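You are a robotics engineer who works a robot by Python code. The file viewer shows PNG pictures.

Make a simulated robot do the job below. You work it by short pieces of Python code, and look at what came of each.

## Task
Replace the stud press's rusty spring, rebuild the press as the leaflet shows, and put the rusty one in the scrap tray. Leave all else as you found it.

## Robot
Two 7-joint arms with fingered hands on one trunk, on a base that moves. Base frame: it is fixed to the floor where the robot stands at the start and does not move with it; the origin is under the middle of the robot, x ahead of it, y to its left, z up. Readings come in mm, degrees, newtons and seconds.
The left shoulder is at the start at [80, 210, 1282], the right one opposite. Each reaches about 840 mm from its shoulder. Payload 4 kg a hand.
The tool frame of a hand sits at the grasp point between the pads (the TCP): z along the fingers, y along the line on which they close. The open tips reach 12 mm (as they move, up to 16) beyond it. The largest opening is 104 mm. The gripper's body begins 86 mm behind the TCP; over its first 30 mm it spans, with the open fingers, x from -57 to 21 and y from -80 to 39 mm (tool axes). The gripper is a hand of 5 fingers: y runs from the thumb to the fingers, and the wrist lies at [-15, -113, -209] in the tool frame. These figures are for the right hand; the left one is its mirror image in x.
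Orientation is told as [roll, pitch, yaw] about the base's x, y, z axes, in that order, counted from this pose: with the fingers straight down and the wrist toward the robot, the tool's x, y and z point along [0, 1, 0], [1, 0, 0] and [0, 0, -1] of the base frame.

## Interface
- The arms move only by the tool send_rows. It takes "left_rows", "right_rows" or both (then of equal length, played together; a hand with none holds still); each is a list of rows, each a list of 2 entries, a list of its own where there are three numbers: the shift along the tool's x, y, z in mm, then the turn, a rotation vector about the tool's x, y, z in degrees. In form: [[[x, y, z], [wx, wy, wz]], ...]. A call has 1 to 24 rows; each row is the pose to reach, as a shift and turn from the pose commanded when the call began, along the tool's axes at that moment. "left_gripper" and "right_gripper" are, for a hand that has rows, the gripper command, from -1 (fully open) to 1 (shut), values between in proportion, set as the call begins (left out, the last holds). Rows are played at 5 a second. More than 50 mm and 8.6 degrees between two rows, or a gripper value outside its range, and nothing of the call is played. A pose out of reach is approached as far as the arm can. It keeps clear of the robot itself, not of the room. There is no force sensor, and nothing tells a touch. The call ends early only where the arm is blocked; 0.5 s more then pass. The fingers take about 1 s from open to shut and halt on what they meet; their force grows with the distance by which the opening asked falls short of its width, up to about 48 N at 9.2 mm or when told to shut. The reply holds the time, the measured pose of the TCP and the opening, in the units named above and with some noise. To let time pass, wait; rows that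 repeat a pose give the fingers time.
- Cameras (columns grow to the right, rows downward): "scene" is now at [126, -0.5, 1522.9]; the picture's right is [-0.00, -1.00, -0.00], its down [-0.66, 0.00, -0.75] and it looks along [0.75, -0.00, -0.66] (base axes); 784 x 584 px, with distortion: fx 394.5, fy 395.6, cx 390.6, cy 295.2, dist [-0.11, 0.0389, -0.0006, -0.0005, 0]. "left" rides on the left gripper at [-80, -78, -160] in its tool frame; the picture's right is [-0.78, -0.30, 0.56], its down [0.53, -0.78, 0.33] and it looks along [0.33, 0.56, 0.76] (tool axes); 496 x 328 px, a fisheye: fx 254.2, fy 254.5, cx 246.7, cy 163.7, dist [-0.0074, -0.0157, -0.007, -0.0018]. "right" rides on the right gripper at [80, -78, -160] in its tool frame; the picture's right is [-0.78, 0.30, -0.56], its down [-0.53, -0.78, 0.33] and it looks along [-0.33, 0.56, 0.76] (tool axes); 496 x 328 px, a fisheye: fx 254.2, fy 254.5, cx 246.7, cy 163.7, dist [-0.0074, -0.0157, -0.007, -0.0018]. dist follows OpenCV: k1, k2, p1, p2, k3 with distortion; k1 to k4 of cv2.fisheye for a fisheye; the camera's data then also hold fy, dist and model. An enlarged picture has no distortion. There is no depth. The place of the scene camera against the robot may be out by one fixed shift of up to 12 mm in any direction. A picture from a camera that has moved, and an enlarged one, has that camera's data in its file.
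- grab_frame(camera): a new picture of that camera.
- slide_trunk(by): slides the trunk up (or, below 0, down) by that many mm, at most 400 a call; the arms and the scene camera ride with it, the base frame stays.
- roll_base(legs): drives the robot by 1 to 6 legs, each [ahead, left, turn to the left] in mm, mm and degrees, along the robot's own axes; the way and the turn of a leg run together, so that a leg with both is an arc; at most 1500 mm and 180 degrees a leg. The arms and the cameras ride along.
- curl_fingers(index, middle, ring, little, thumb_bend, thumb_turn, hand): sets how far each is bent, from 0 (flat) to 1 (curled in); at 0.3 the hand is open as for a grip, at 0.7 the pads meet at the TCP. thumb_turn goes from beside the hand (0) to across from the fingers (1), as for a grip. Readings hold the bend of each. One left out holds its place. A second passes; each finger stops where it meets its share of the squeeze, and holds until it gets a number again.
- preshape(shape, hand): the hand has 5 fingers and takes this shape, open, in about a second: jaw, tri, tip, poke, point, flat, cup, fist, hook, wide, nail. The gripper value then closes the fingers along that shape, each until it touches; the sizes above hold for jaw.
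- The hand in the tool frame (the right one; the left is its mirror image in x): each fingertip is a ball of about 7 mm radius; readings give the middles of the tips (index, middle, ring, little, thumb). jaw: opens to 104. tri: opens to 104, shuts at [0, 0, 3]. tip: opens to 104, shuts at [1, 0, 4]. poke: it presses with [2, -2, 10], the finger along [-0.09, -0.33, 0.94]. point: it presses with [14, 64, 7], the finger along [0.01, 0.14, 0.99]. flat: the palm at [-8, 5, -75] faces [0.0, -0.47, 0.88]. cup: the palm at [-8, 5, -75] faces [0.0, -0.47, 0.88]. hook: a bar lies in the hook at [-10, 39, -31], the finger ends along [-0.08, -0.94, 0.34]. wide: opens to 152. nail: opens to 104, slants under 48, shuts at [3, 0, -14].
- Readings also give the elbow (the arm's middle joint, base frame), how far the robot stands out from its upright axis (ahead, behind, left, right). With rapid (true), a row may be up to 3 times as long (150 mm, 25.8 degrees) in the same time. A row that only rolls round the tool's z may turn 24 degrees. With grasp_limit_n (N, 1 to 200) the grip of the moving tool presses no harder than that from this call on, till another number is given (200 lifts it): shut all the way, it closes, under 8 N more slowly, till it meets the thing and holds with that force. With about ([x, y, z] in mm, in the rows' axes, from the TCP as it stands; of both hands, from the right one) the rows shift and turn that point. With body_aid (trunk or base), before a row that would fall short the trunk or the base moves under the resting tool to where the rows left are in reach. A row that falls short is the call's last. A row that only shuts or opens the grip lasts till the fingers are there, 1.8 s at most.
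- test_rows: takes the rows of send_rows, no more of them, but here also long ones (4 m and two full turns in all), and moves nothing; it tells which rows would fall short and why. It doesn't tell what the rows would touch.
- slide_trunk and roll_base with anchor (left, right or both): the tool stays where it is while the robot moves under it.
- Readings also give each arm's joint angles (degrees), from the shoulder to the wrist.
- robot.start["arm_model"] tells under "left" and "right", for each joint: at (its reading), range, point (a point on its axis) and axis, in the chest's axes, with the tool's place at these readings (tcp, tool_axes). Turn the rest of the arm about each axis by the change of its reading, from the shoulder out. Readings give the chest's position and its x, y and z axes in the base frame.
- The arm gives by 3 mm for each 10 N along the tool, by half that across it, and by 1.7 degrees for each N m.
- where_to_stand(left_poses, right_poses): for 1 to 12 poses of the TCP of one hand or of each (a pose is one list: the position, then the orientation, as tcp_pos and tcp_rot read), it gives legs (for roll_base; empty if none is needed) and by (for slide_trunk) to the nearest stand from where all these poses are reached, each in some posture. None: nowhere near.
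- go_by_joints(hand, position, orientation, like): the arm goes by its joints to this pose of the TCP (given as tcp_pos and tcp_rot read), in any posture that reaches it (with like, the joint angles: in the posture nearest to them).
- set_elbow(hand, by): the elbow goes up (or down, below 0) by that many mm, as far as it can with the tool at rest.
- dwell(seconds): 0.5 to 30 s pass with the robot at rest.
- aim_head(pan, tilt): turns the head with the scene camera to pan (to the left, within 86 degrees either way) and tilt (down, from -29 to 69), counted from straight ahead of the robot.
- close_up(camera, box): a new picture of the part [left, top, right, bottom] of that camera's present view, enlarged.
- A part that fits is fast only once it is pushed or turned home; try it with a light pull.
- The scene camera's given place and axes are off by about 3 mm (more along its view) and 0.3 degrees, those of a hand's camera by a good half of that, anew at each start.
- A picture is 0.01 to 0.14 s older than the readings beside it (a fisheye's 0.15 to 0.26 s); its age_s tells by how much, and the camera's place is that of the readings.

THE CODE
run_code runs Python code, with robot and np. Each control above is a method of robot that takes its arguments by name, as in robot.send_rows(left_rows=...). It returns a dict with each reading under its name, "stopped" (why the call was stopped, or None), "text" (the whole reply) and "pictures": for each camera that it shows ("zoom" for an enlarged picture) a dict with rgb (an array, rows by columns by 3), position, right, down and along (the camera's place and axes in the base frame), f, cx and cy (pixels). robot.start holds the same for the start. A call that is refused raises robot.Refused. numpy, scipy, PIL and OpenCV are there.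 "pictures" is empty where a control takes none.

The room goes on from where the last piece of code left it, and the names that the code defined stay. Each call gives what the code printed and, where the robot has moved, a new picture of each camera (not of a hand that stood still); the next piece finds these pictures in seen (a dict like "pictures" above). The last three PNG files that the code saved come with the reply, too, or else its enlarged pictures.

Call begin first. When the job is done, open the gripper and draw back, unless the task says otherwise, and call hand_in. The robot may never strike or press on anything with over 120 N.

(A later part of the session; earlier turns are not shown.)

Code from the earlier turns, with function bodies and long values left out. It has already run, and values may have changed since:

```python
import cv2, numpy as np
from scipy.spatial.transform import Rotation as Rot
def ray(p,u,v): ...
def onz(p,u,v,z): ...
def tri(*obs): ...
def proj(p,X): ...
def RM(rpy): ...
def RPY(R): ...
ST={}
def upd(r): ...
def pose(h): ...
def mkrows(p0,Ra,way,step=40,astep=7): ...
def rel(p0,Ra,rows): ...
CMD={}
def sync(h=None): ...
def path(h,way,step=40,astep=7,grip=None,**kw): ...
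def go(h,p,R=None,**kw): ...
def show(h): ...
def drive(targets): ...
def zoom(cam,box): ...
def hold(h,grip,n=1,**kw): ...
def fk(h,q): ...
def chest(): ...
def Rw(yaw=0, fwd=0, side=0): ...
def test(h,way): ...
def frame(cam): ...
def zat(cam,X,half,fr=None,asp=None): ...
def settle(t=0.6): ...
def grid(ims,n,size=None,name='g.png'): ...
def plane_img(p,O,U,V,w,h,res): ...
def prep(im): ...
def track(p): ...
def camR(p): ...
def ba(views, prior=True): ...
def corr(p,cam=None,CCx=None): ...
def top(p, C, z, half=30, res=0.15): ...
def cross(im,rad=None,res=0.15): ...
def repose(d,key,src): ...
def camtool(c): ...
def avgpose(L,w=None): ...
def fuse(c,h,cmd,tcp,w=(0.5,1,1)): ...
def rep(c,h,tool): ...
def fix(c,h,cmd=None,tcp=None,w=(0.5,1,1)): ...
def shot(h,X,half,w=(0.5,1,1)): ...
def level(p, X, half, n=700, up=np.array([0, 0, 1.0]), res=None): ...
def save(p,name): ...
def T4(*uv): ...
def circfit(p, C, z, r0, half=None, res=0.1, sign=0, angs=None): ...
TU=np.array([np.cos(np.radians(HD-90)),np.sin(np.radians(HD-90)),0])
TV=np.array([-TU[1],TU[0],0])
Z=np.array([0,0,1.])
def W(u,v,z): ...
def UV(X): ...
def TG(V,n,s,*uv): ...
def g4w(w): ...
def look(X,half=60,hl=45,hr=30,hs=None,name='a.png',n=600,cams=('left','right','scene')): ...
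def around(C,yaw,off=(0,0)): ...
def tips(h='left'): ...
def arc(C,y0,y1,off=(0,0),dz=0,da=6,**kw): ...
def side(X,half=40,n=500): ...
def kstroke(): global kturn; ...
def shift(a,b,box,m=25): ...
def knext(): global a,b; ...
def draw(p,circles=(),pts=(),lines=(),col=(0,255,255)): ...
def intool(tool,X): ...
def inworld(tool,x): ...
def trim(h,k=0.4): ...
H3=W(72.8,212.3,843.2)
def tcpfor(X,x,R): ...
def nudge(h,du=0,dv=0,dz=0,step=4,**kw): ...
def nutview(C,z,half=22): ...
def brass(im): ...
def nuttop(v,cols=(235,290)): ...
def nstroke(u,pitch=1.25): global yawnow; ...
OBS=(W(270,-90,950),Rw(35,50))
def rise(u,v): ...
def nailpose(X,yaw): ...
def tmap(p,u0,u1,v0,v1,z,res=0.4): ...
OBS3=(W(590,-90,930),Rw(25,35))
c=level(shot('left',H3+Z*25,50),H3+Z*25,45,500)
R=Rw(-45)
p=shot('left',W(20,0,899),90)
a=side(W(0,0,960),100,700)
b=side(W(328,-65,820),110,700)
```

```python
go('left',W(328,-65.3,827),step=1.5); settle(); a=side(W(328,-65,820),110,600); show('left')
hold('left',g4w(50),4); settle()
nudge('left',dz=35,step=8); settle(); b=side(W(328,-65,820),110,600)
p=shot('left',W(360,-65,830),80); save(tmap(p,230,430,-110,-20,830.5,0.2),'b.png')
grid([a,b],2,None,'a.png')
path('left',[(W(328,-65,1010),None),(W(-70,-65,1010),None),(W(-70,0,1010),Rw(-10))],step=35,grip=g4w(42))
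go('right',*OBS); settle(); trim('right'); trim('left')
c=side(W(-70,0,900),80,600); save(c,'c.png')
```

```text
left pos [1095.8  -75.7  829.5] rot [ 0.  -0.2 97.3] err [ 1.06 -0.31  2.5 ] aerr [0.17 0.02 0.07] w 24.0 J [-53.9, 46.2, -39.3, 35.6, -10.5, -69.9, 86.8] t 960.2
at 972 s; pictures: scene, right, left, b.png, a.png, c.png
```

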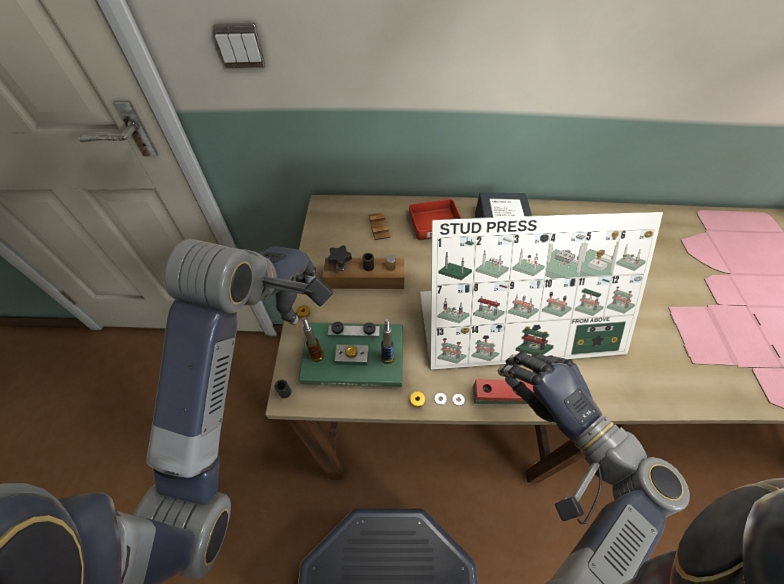

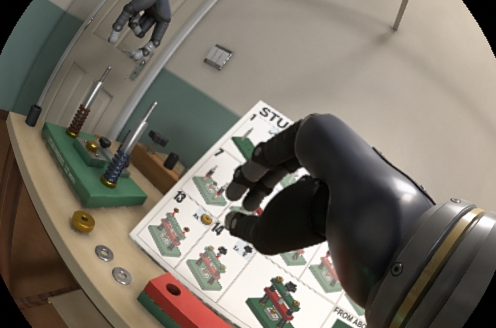

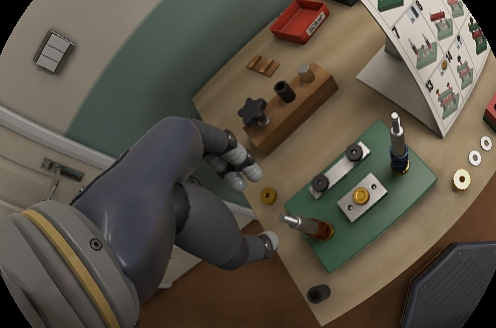

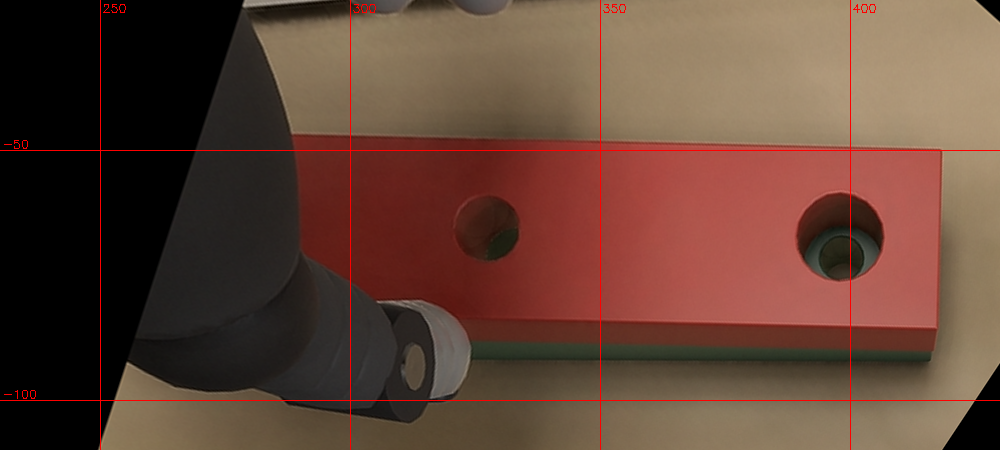

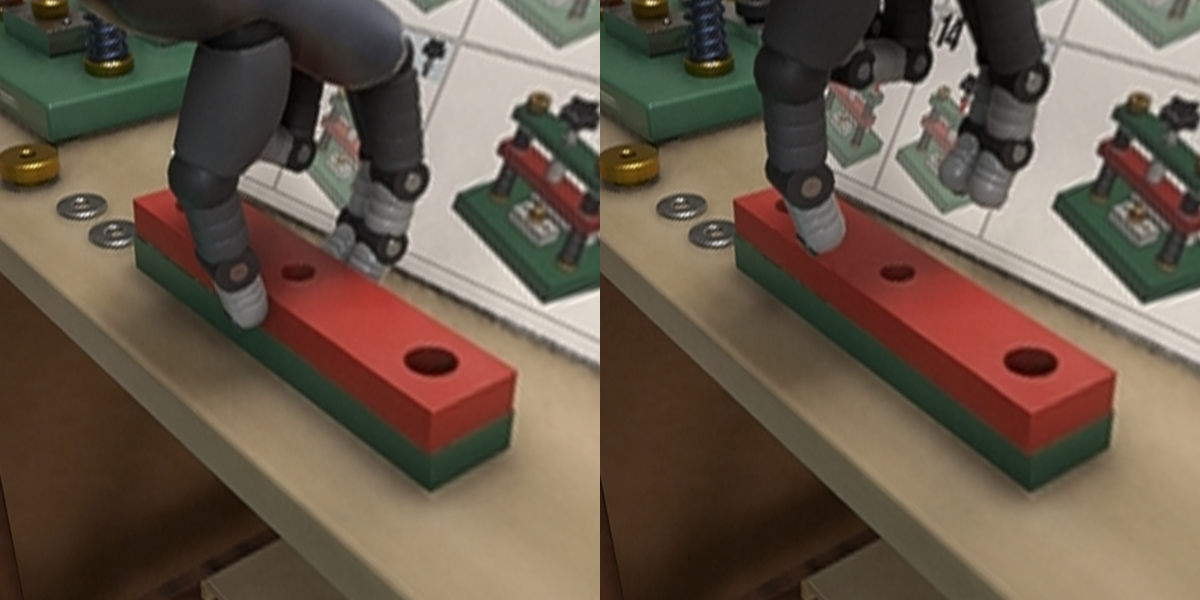

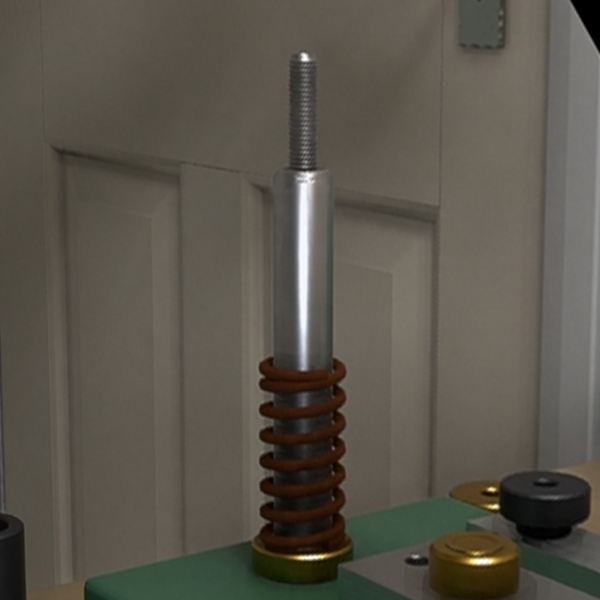

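```python
RS=Rw(0,0,28); GP=np.array([0,-1.8,3.5])
way=[(tcpfor(W(-70,0,990),GP,RS),RS)]
t=test('left',way+[(tcpfor(W(-70,0,870),GP,RS),RS),(tcpfor(W(-130,35,835),GP,RS),RS)]); print(t)
if t.startswith('every'):
    path('left',way,step=20); settle(); trim('left')
    go('left',tcpfor(W(-70,0,940),GP,RS),step=10); settle(); trim('left')
    go('left',tcpfor(W(-70,0,900),GP,RS),step=8); settle(); show('left')
    V=look(W(-70,0,925),80)
```

```text
every row is in reach
left fingertips at the last pose, as now bent (base frame): [[633.0, -5.0, 839.0], [617.0, -6.0, 831.0], [580.0, -47.0, 875.0], [567.0, -49.0, 876.0], [632.0, -62.0, 836.0]]
left pos [689.8 -59.6 903.5] rot [-28.3   0.1  97.4] err [-0.01  0.02  0.41] aerr [ 0.01 -0.19  0.  ] w 40.5 J [25.1, 0.2, -15.7, 99.4, 31.6, -66.4, -4.8] t 979.3
at 979 s; pictures: scene, left, a.png
```

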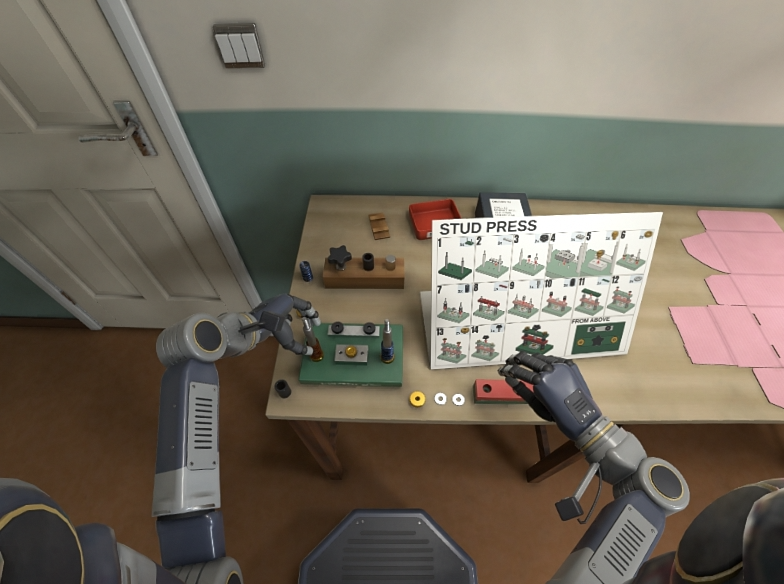

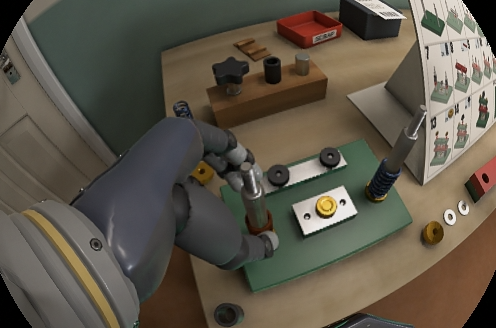

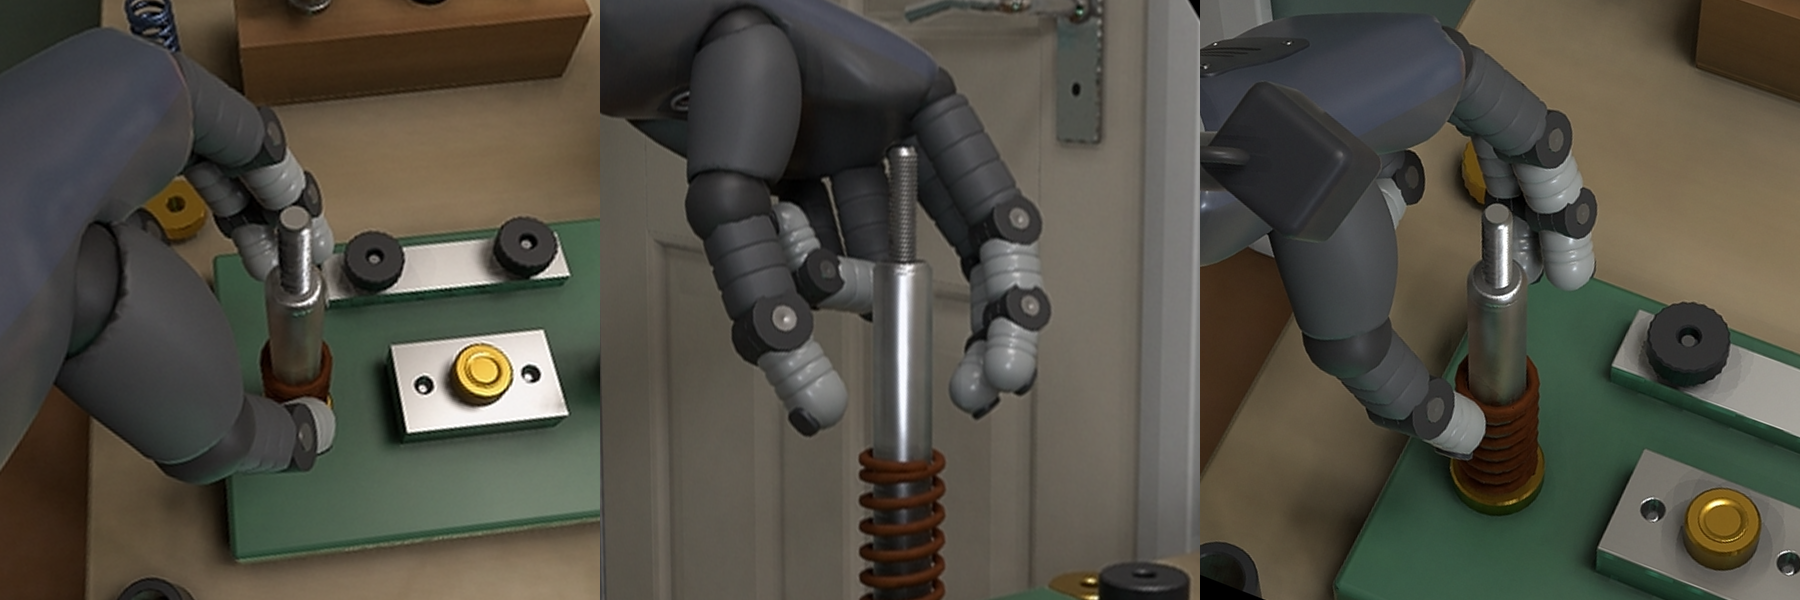

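```python
go('left',tcpfor(W(-70,0,870),GP,RS),step=5); settle(); show('left')
hold('left',1,5,grasp_limit_n=10); settle(); show('left'); print(tips()); a=side(W(-70,0,890),65,600)
nudge('left',dz=12,step=2); settle(); show('left'); print(tips()); b=side(W(-70,0,890),65,600)
grid([a,b],2,None,'a.png')
```

```text
left pos [689.9 -60.9 874. ] rot [-28.3   0.1  97.4] err [ 0.09 -1.28  0.91] aerr [ 0.01 -0.19  0.  ] w 40.5 J [25.1, -1.0, -15.4, 94.7, 33.0, -61.7, -8.7] t 981.3
left pos [690.  -60.9 874. ] rot [-28.3   0.1  97.4] err [ 0.19 -1.28  0.91] aerr [ 0.01 -0.19  0.  ] w 17.0 J [25.1, -1.0, -15.4, 94.7, 33.0, -61.7, -8.7] t 983.9
[[-9.2, 15.0, 4.9], [8.5, 15.1, 4.1], [0.2, -16.4, 2.5]]
left pos [690.1 -60.8 886.8] rot [-28.3   0.1  97.4] err [ 0.29 -1.18  1.71] aerr [ 0.01 -0.19  0.  ] w 17.4 J [25.0, -0.6, -15.4, 96.7, 32.3, -63.6, -7.0] t 986.2
[[-9.1, 13.9, 4.3], [8.5, 15.1, 4.1], [0.9, -17.5, 2.5]]
at 986 s; pictures: scene, left, a.png
```

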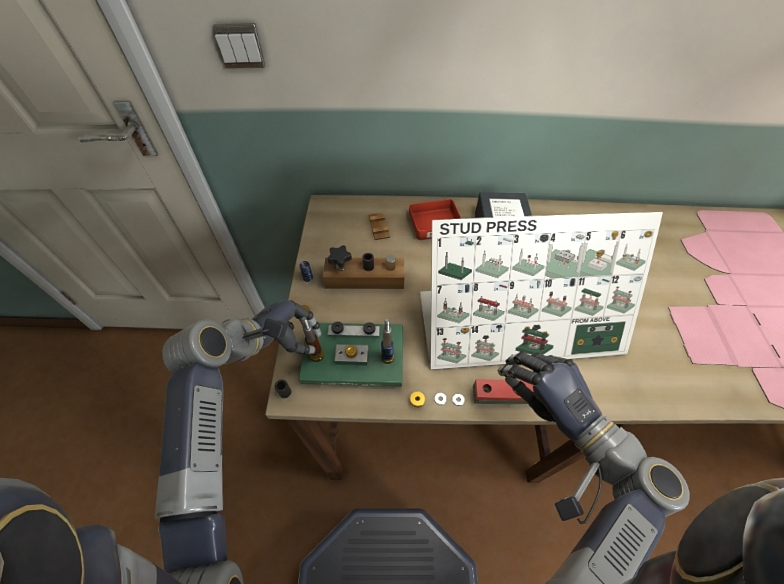

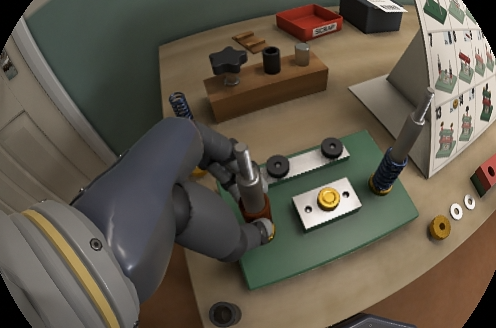

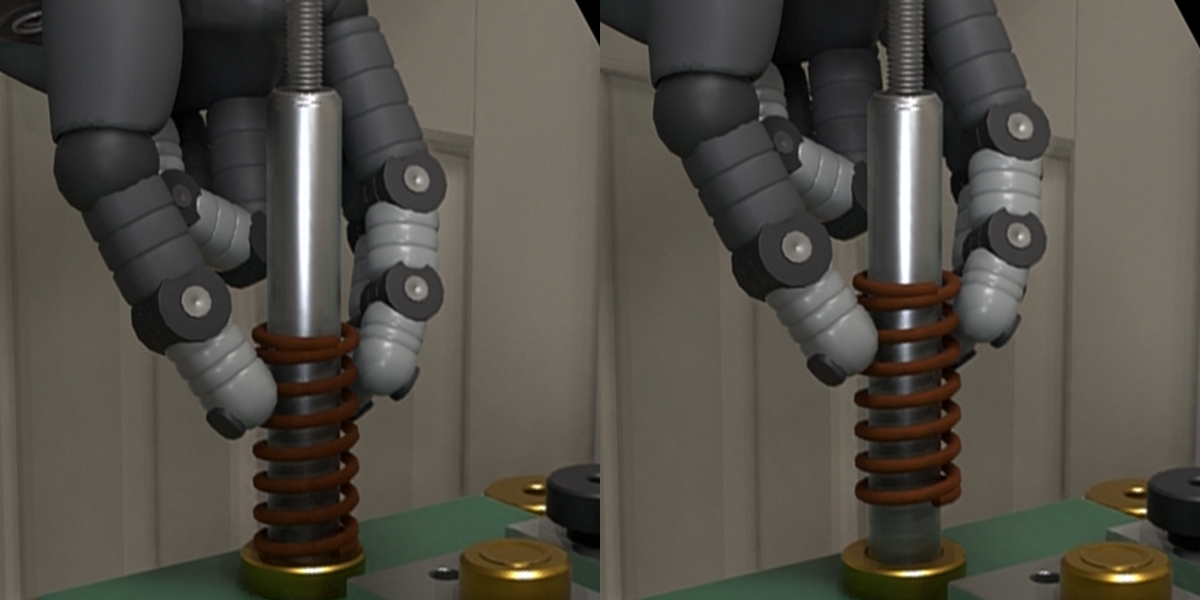

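```python
nudge('left',dz=60,step=3); settle(); show('left'); a=side(W(-70,0,925),65,600)
nudge('left',dz=75,step=4); settle(); show('left'); print(tips())
V=look(W(-70,0,990),45,n=600)
print(UV(V[0]['tool'][0])); save(a,'b.png')
```

```text
left pos [690.1 -61.7 946.5] rot [-28.3   0.1  97.4] err [ 0.29 -2.08  1.41] aerr [ 0.01 -0.19  0.  ] w 17.0 J [24.3, 2.8, -15.3, 105.5, 30.3, -73.5, 0.4] t 991.0
left pos [ 689.7  -60.  1020.9] rot [-28.3   0.1  97.4] err [-0.11 -0.38  0.81] aerr [ 0.01 -0.19  0.  ] w 17.0 J [23.1, 11.1, -15.1, 113.5, 30.3, -86.6, 10.0] t 995.7
[[-9.1, 13.9, 4.3], [8.5, 15.1, 4.1], [0.2, -17.6, 3.1]]
[ -71.04    1.63 1020.12]
at 996 s; pictures: scene, left, a.png, b.png
```

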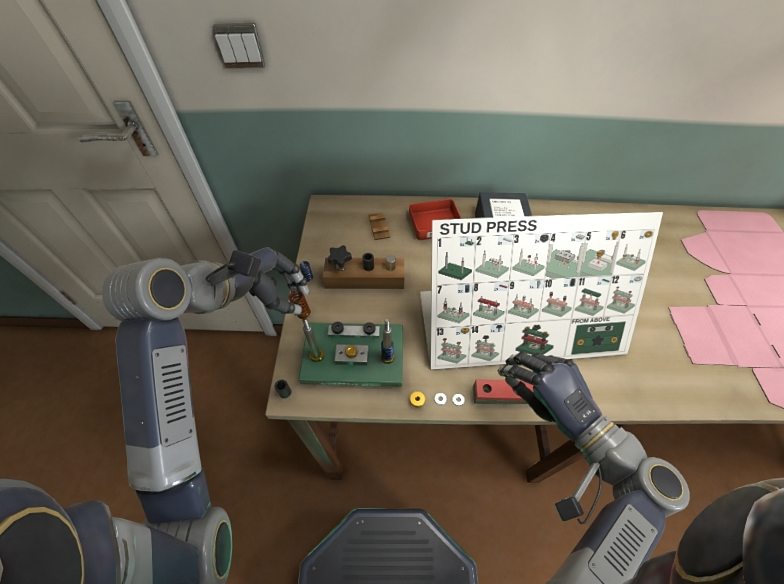

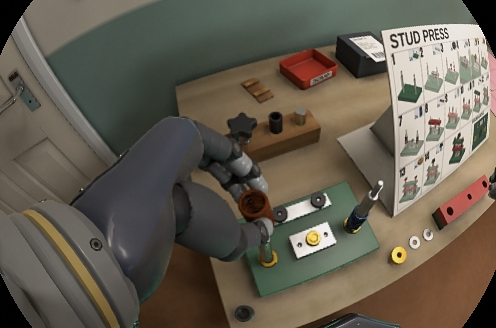

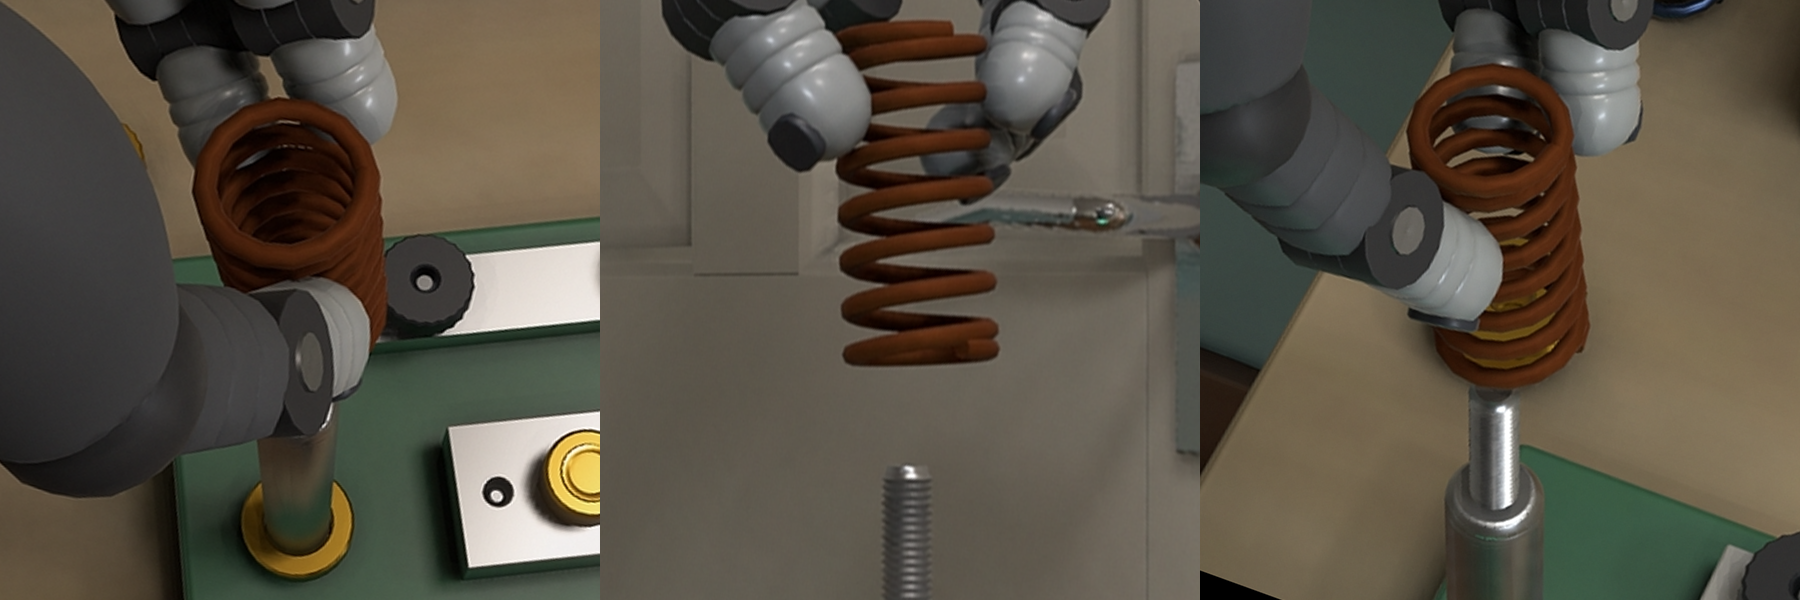

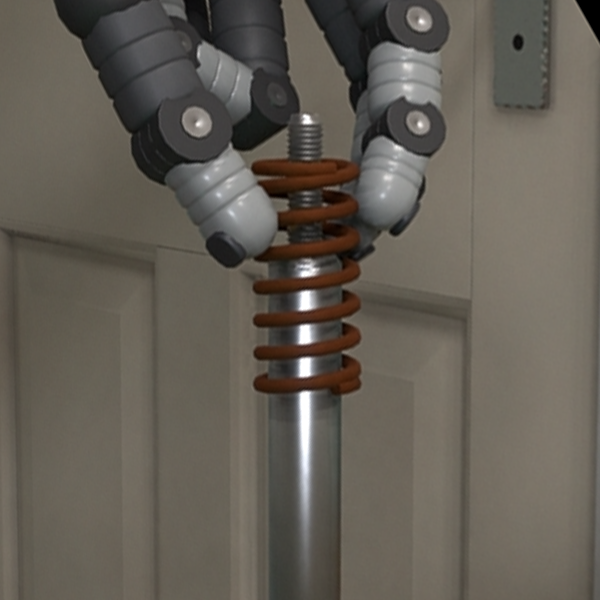

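```python
SB=intool(V[0]['tool'],W(-66.5,0.3,980.4)); print(SB)
R2=Rw(0,0,24.5)
path('left',[(tcpfor(W(-128,35,985),SB,R2),R2),(tcpfor(W(-128,35,830),SB,R2),R2)],step=15); settle(); trim('left')
go('left',tcpfor(W(-128,35,805),SB,R2),step=4); settle(); show('left')
V=look(W(-128,35,825),45,n=600)
```

```text
[14.79 -1.26 37.15]
left pos [629.3 -33.2 846. ] rot [-24.4   0.1  97.1] err [ 1.7  -0.35  1.06] aerr [-0.05  0.03 -0.13] w 16.8 J [28.7, 7.5, -13.8, 82.5, 35.5, -60.8, -17.1] t 1002.3
at 1002 s; pictures: scene, left, a.png
```

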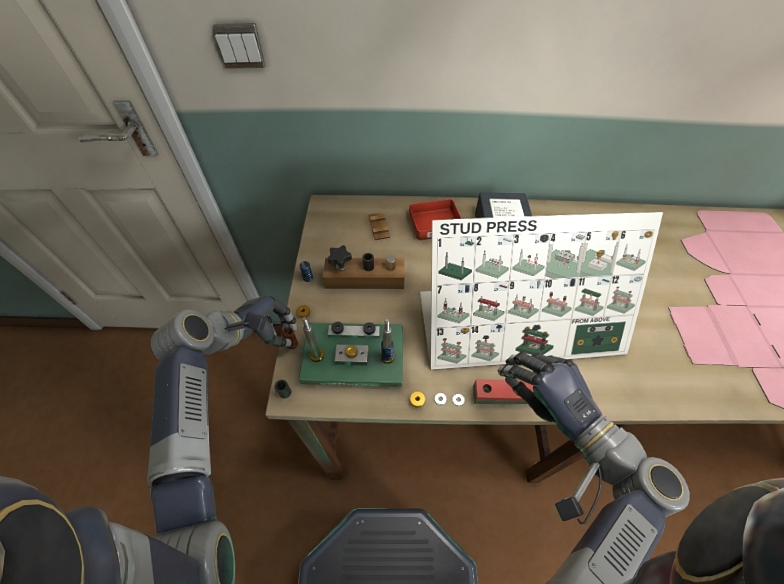

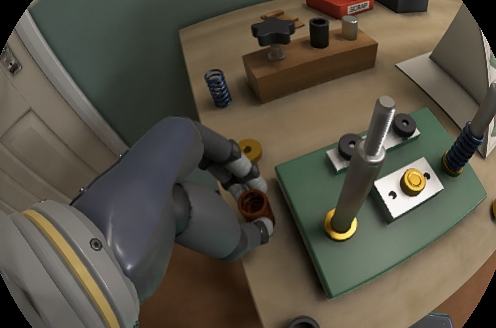

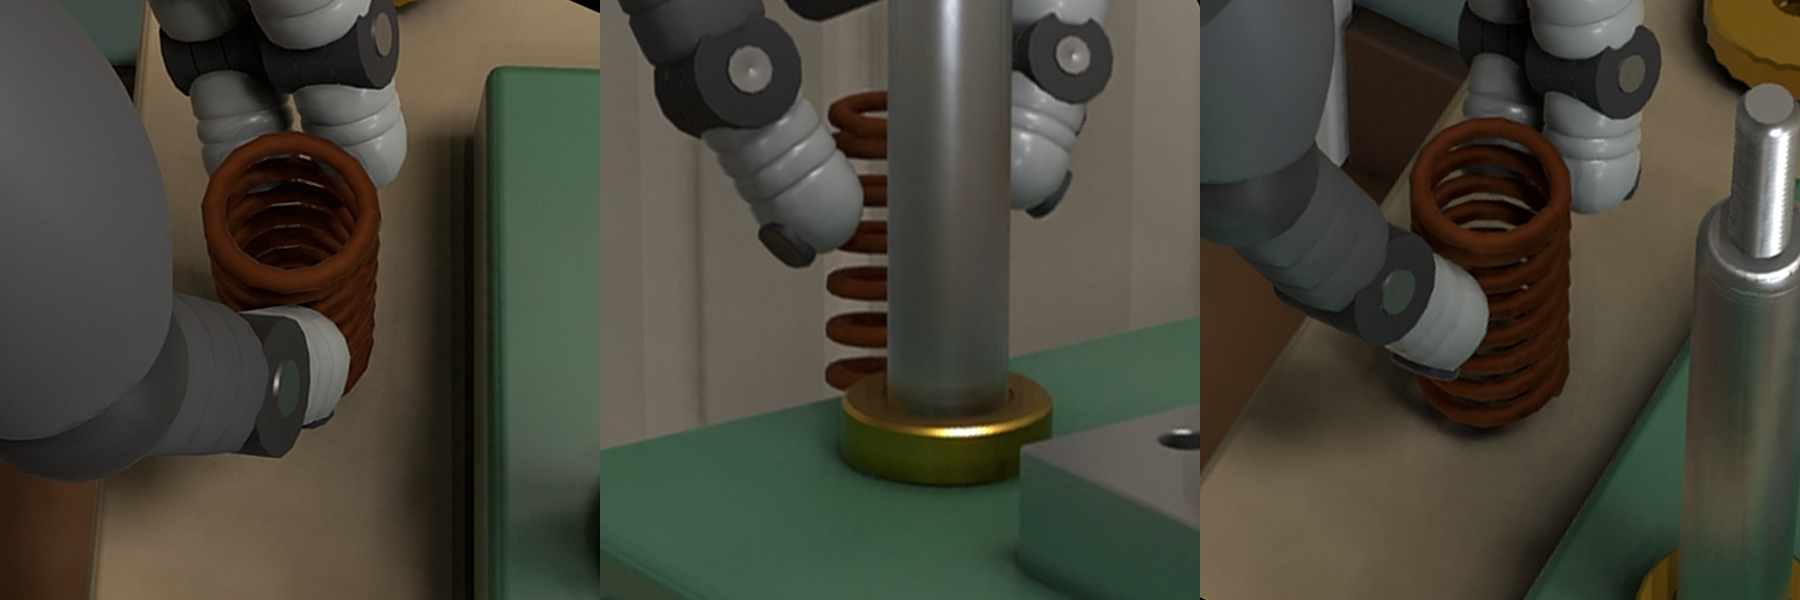

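```python
nudge('left',dz=-5.2,step=1.3); settle(); hold('left',g4w(40),4); settle()
nudge('left',dz=35,step=6); settle()
p=shot('left',W(-128,35,850),30); cf=circfit(p,W(-128,35,0),849.5,11.6); print(UV([*cf[:2],0]),cf[2]); RUST=np.array([*cf[:2],850.5])
c=cross(top(p,RUST,849.5,25,0.1),[8.7,11.6],0.1)
SP=W(-121.4,211.7,0)
way=[(tcpfor(W(-128,35,910),GP,RS),RS),(tcpfor(SP+Z*910,GP,RS),RS),(tcpfor(SP+Z*875,GP,RS),RS)]
t=test('left',way+[(tcpfor(SP+Z*836,GP,RS),RS)]); print(t.split('\n')[0])
if t.startswith('every'):
    path('left',way,step=20); settle(); trim('left'); show('left')
    p=shot('left',SP+Z*850,30); cf=circfit(p,SP,849.5,11.6); print(UV([*cf[:2],0]),cf[2],UV(inworld(p['tool'],GP)))
    d=cross(top(p,SP,849.5,25,0.1),[8.7,11.6],0.1)
    grid([c,d],2,None,'a.png')
```

```text
[-128.79   34.9     0.  ] 11.78468192606045
every row is in reach
left pos [612.4 143.3 878.5] rot [-28.    0.   97.1] err [ 0.32 -0.37  0.25] aerr [ 0.02  0.01 -0.11] w 38.8 J [15.9, 43.5, -13.5, 39.2, 45.8, -50.7, -14.8] t 1012.4
[-121.51  212.13    0.  ] 10.56218184224993 [-121.12  211.29  875.35]
at 1012 s; pictures: scene, left, a.png
```

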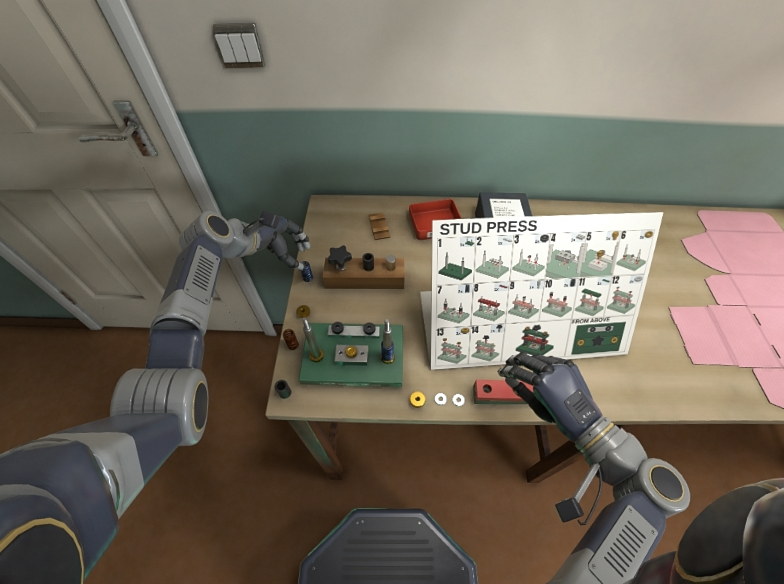

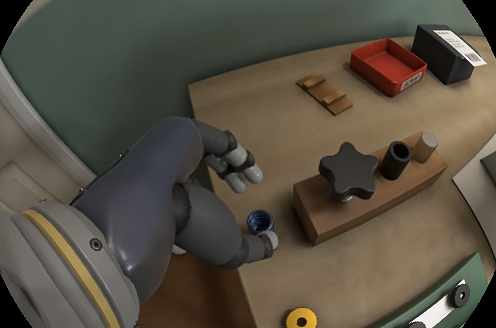

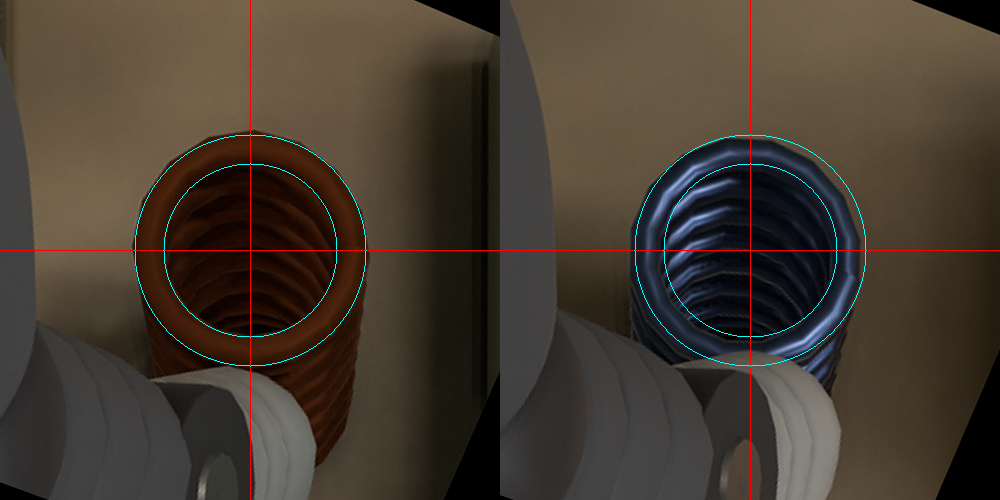

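```python
go('left',tcpfor(SP+TU*-0.7+Z*837.5,GP,RS),step=6); settle()
a=level(shot('scene',SP+Z*828,30),SP+Z*828,45,500)
hold('left',1,8,grasp_limit_n=4); settle(); print(tips(),ST['left_grip_width'])
hold('left',1,3,grasp_limit_n=10); settle(); print(tips(),ST['left_grip_width'])
b=level(shot('scene',SP+Z*828,30),SP+Z*828,45,500)
nudge('left',dz=20,step=3); settle(); print(tips(),ST['left_grip_width'])
c=level(shot('scene',SP+Z*848,30),SP+Z*848,45,500)
grid([a,b,c],3,None,'a.png')
```

```text
[[-9.4, 16.1, 4.3], [8.3, 15.3, 5.1], [0.2, -18.0, 3.1]] 16.6
[[-9.1, 15.6, 3.5], [8.9, 14.0, 4.4], [-1.1, -16.8, 2.9]] 15.8
[[-9.1, 15.6, 3.5], [9.3, 15.0, 4.1], [-0.4, -16.8, 2.8]] 14.7
at 1022 s; pictures: scene, left, a.png
```

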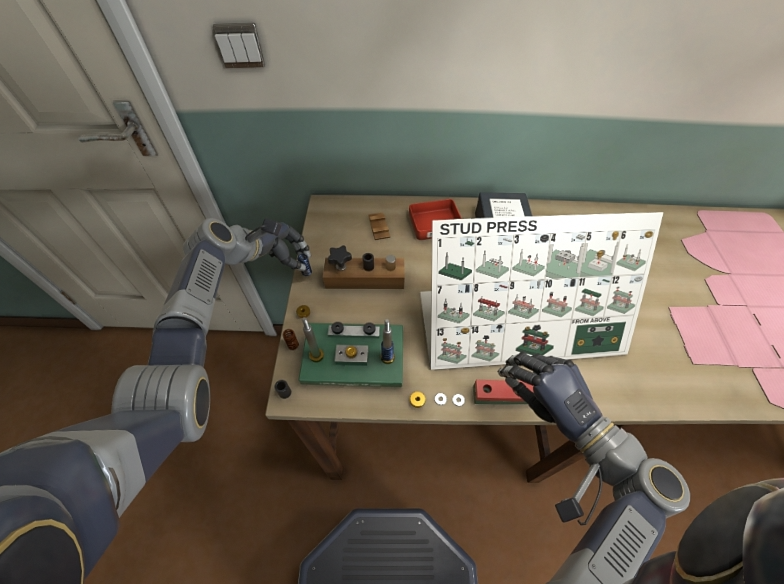

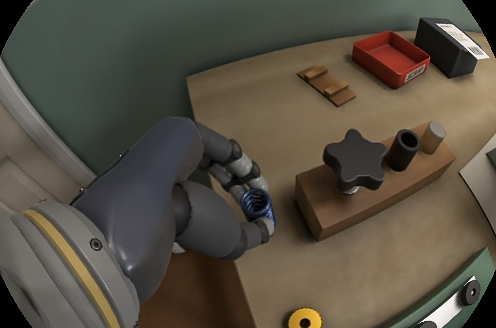

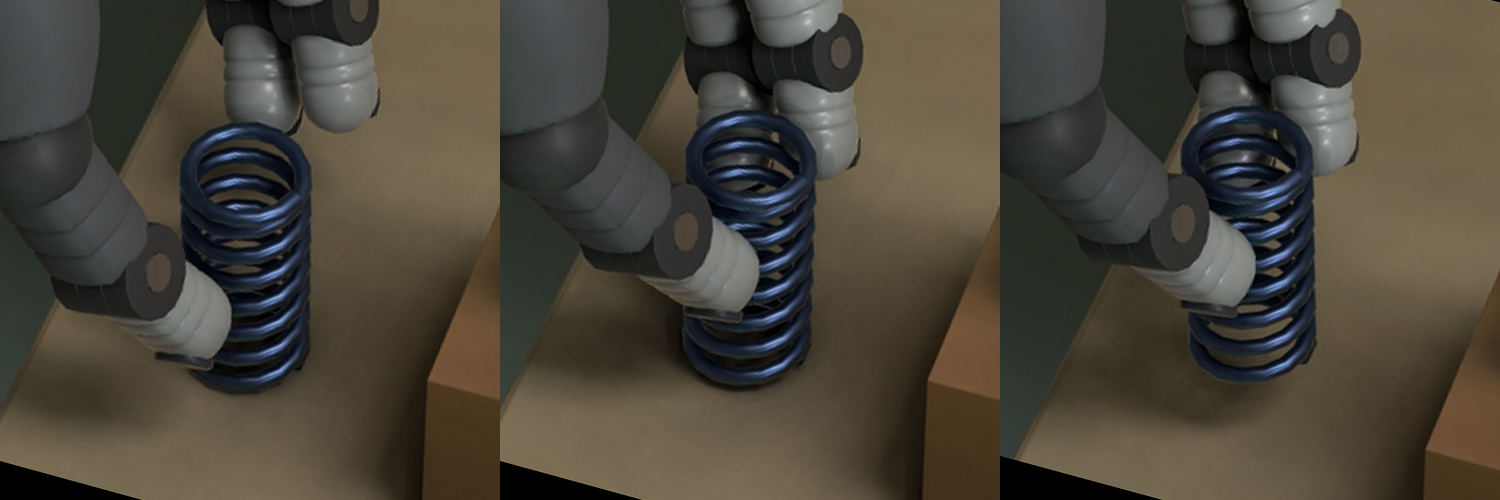

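```python
path('left',[(tcpfor(SP+Z*1020,GP,RS),RS),(tcpfor(W(-70,0,1020),GP,RS),RS)],step=18); settle(); trim('left')
go('left',tcpfor(W(-70,0,1010),GP,RS),step=4); settle(); show('left'); print(tips())
V=look(W(-70,0,990),45,n=600); print(UV(V[0]['tool'][0]))
for v in V: print(v['right']@TU,v['right']@TV)
```

```text
left pos [ 689.8  -60.2 1013.7] rot [-28.    0.   97.3] err [-0.01 -0.58  0.61] aerr [-0.01 -0.01  0.  ] w 15.3 J [24.7, 10.4, -16.9, 112.8, 30.3, -85.2, 9.1] t 1028.8
[[-9.1, 15.6, 3.5], [9.3, 13.8, 5.9], [-0.2, -17.4, 3.1]]
[ -71.97    2.03 1012.93]
0.9934114963832135 -0.11460191470330959
0.5938416912200761 0.8045819074332208
0.9155283543901092 0.4022534428786643
at 1029 s; pictures: scene, left, a.png
```

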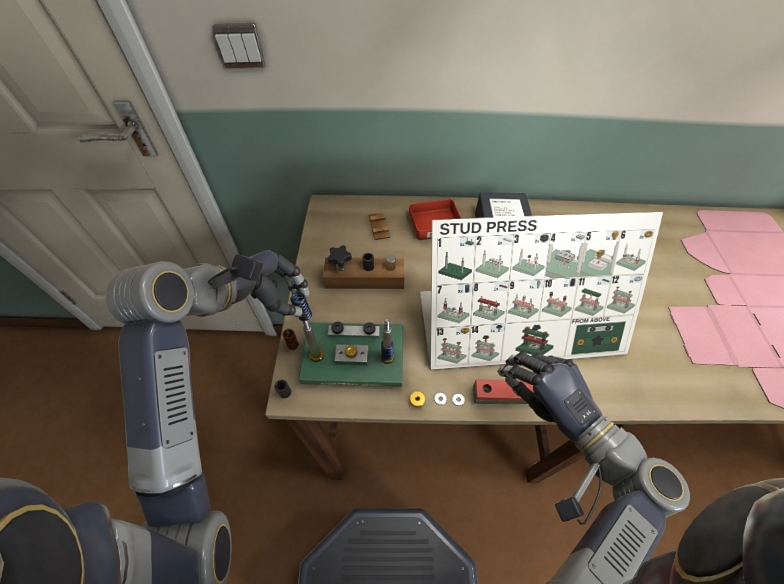

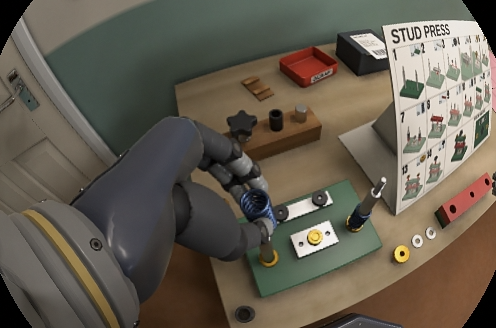

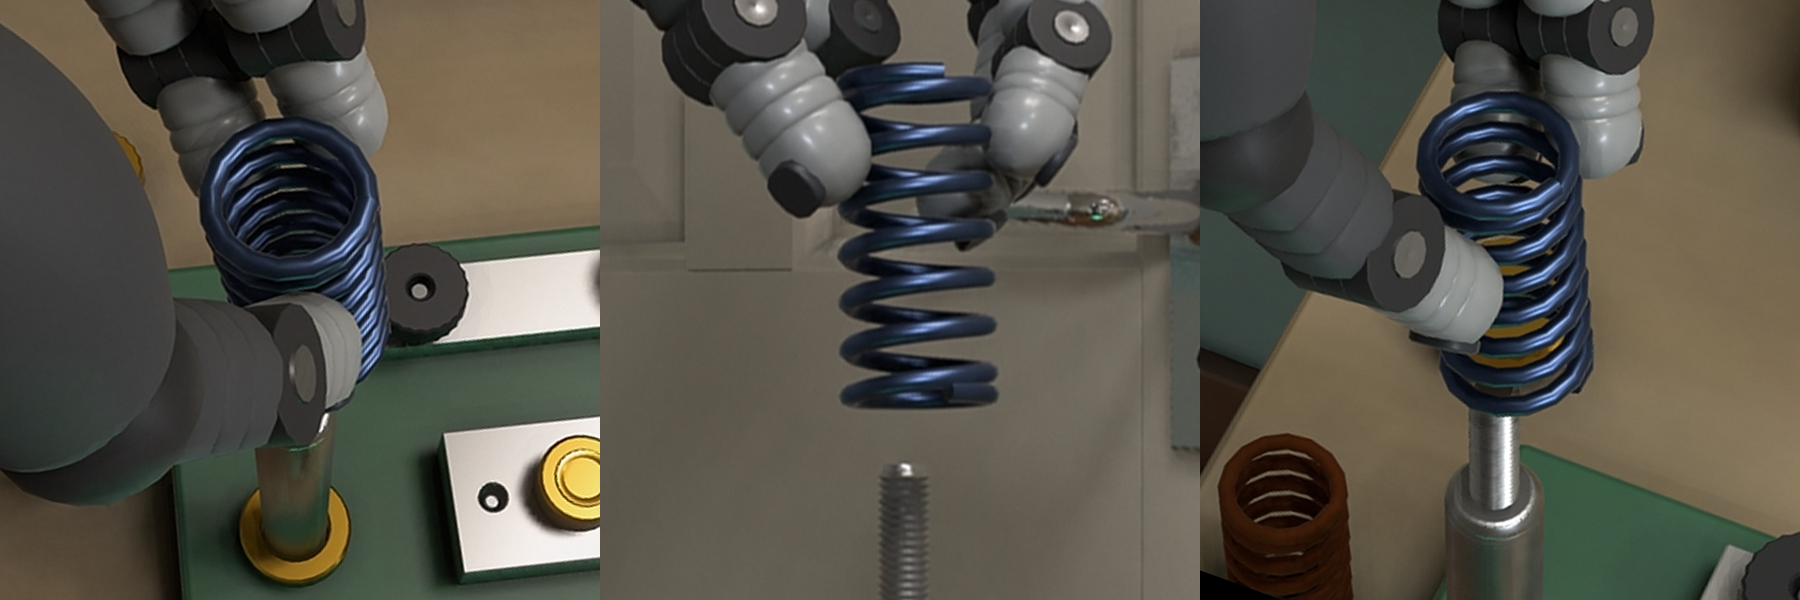

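```python
def align(a,b):
    a=np.array(a,float)/np.linalg.norm(a); b=np.array(b,float)/np.linalg.norm(b); c=np.cross(a,b); s=np.linalg.norm(c)
    return Rot.from_rotvec(c/s*np.arctan2(s,a@b)).as_matrix() if s>1e-9 else np.eye(3)
def straighten(bot,topp,target,h='left',step=3):
    # bot/top: present world points of the part's axis (relative to CMD); move so that bot->target, axis vertical
    Q=align(np.array(topp)-bot,Z); p,R=CMD[h]
    return go(h,np.array(target)+Q@(p-bot),Q@R,step=step,astep=2)
straighten(W(-70+3.3,0.56,974),W(-70.2,2.14,1023),W(-70,0,971)); settle(); show('left')
V=look(W(-70,0,985),45,n=600)
```

```text
left pos [ 689.8  -61.2 1011.2] rot [-24.   -2.2  97.1] err [0.26 0.29 0.84] aerr [ 0.36 -0.05 -0.13] w 15.1 J [23.8, 8.5, -18.1, 114.9, 25.8, -83.3, 7.9] t 1030.5
at 1030 s; pictures: scene, left, a.png
```

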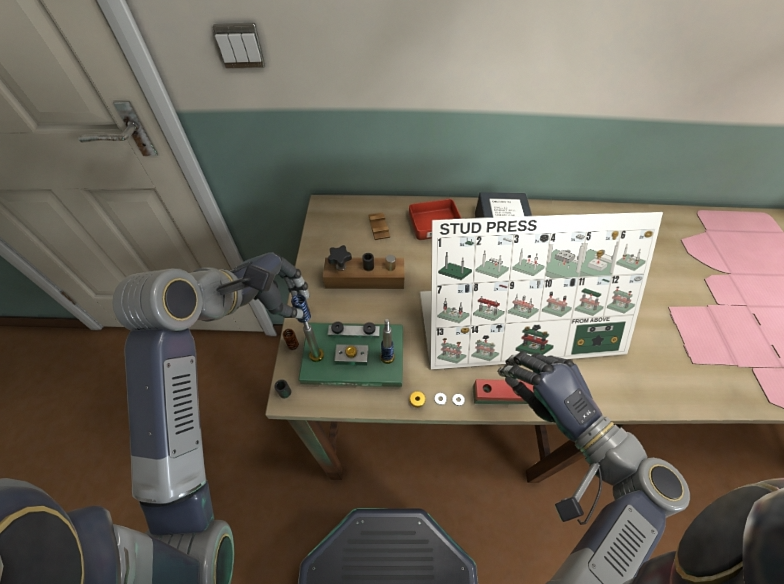

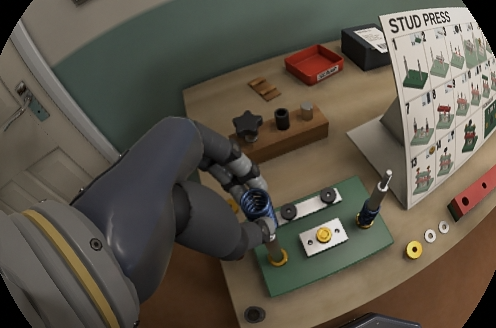

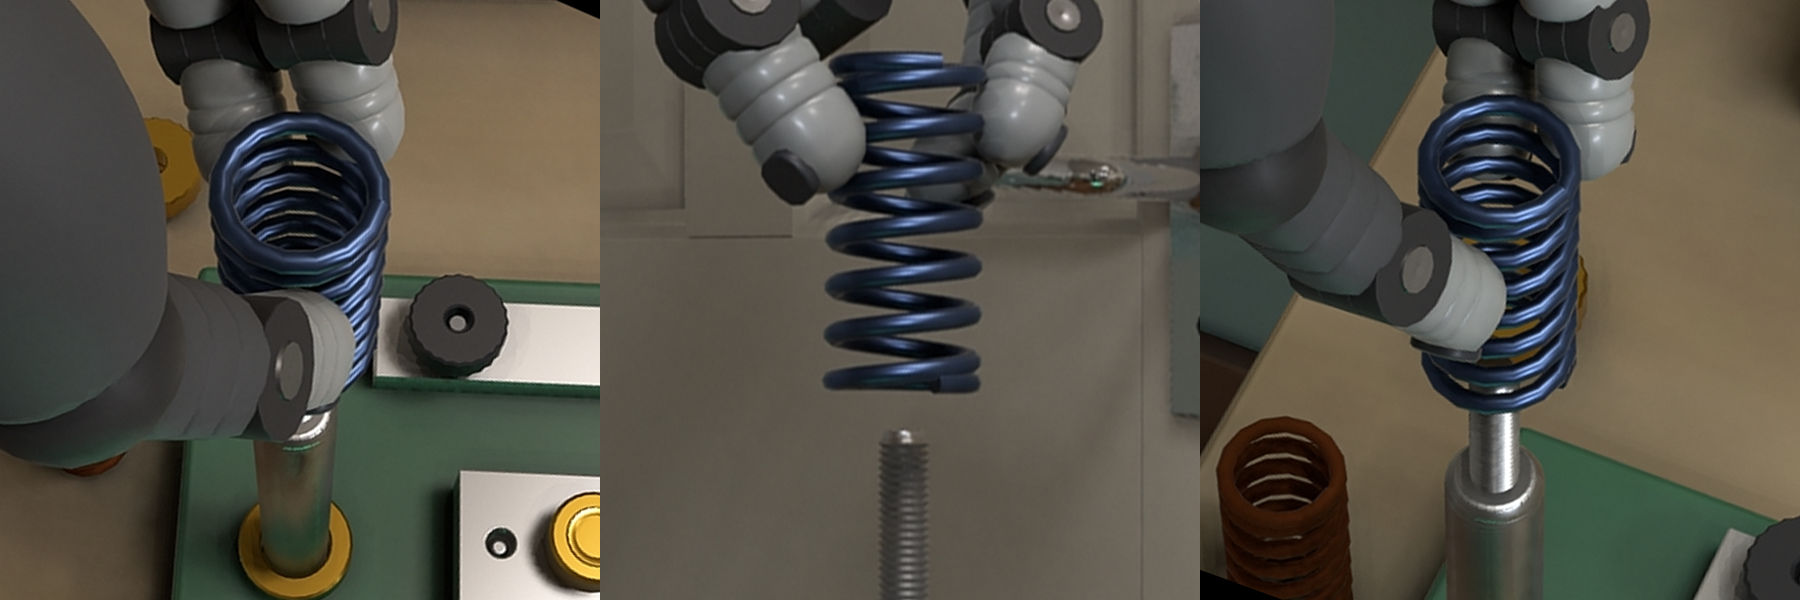

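```python
nudge('left',-0.7,0.5,0); nudge('left',dz=-32,step=3); settle(); a=side(W(-70,0,950),45,500); a2=level(shot('scene',W(-70,0,950),45),W(-70,0,950),45,500)
nudge('left',dz=-12,step=1.2); settle(); b=side(W(-70,0,950),45,500); show('left'); print(tips())
grid([a,a2,b],3,None,'a.png')
```

```text
left pos [689.2 -62.2 966.6] rot [-23.9  -2.1  97.1] err [ 0.42 -1.12  0.24] aerr [ 0.25  0.04 -0.13] w 15.3 J [24.2, 3.2, -17.6, 110.3, 25.7, -75.2, 2.3] t 1037.3
[[-8.3, 14.7, 4.4], [9.1, 13.9, 5.0], [-0.4, -17.5, 2.7]]
at 1037 s; pictures: scene, left, a.png
```

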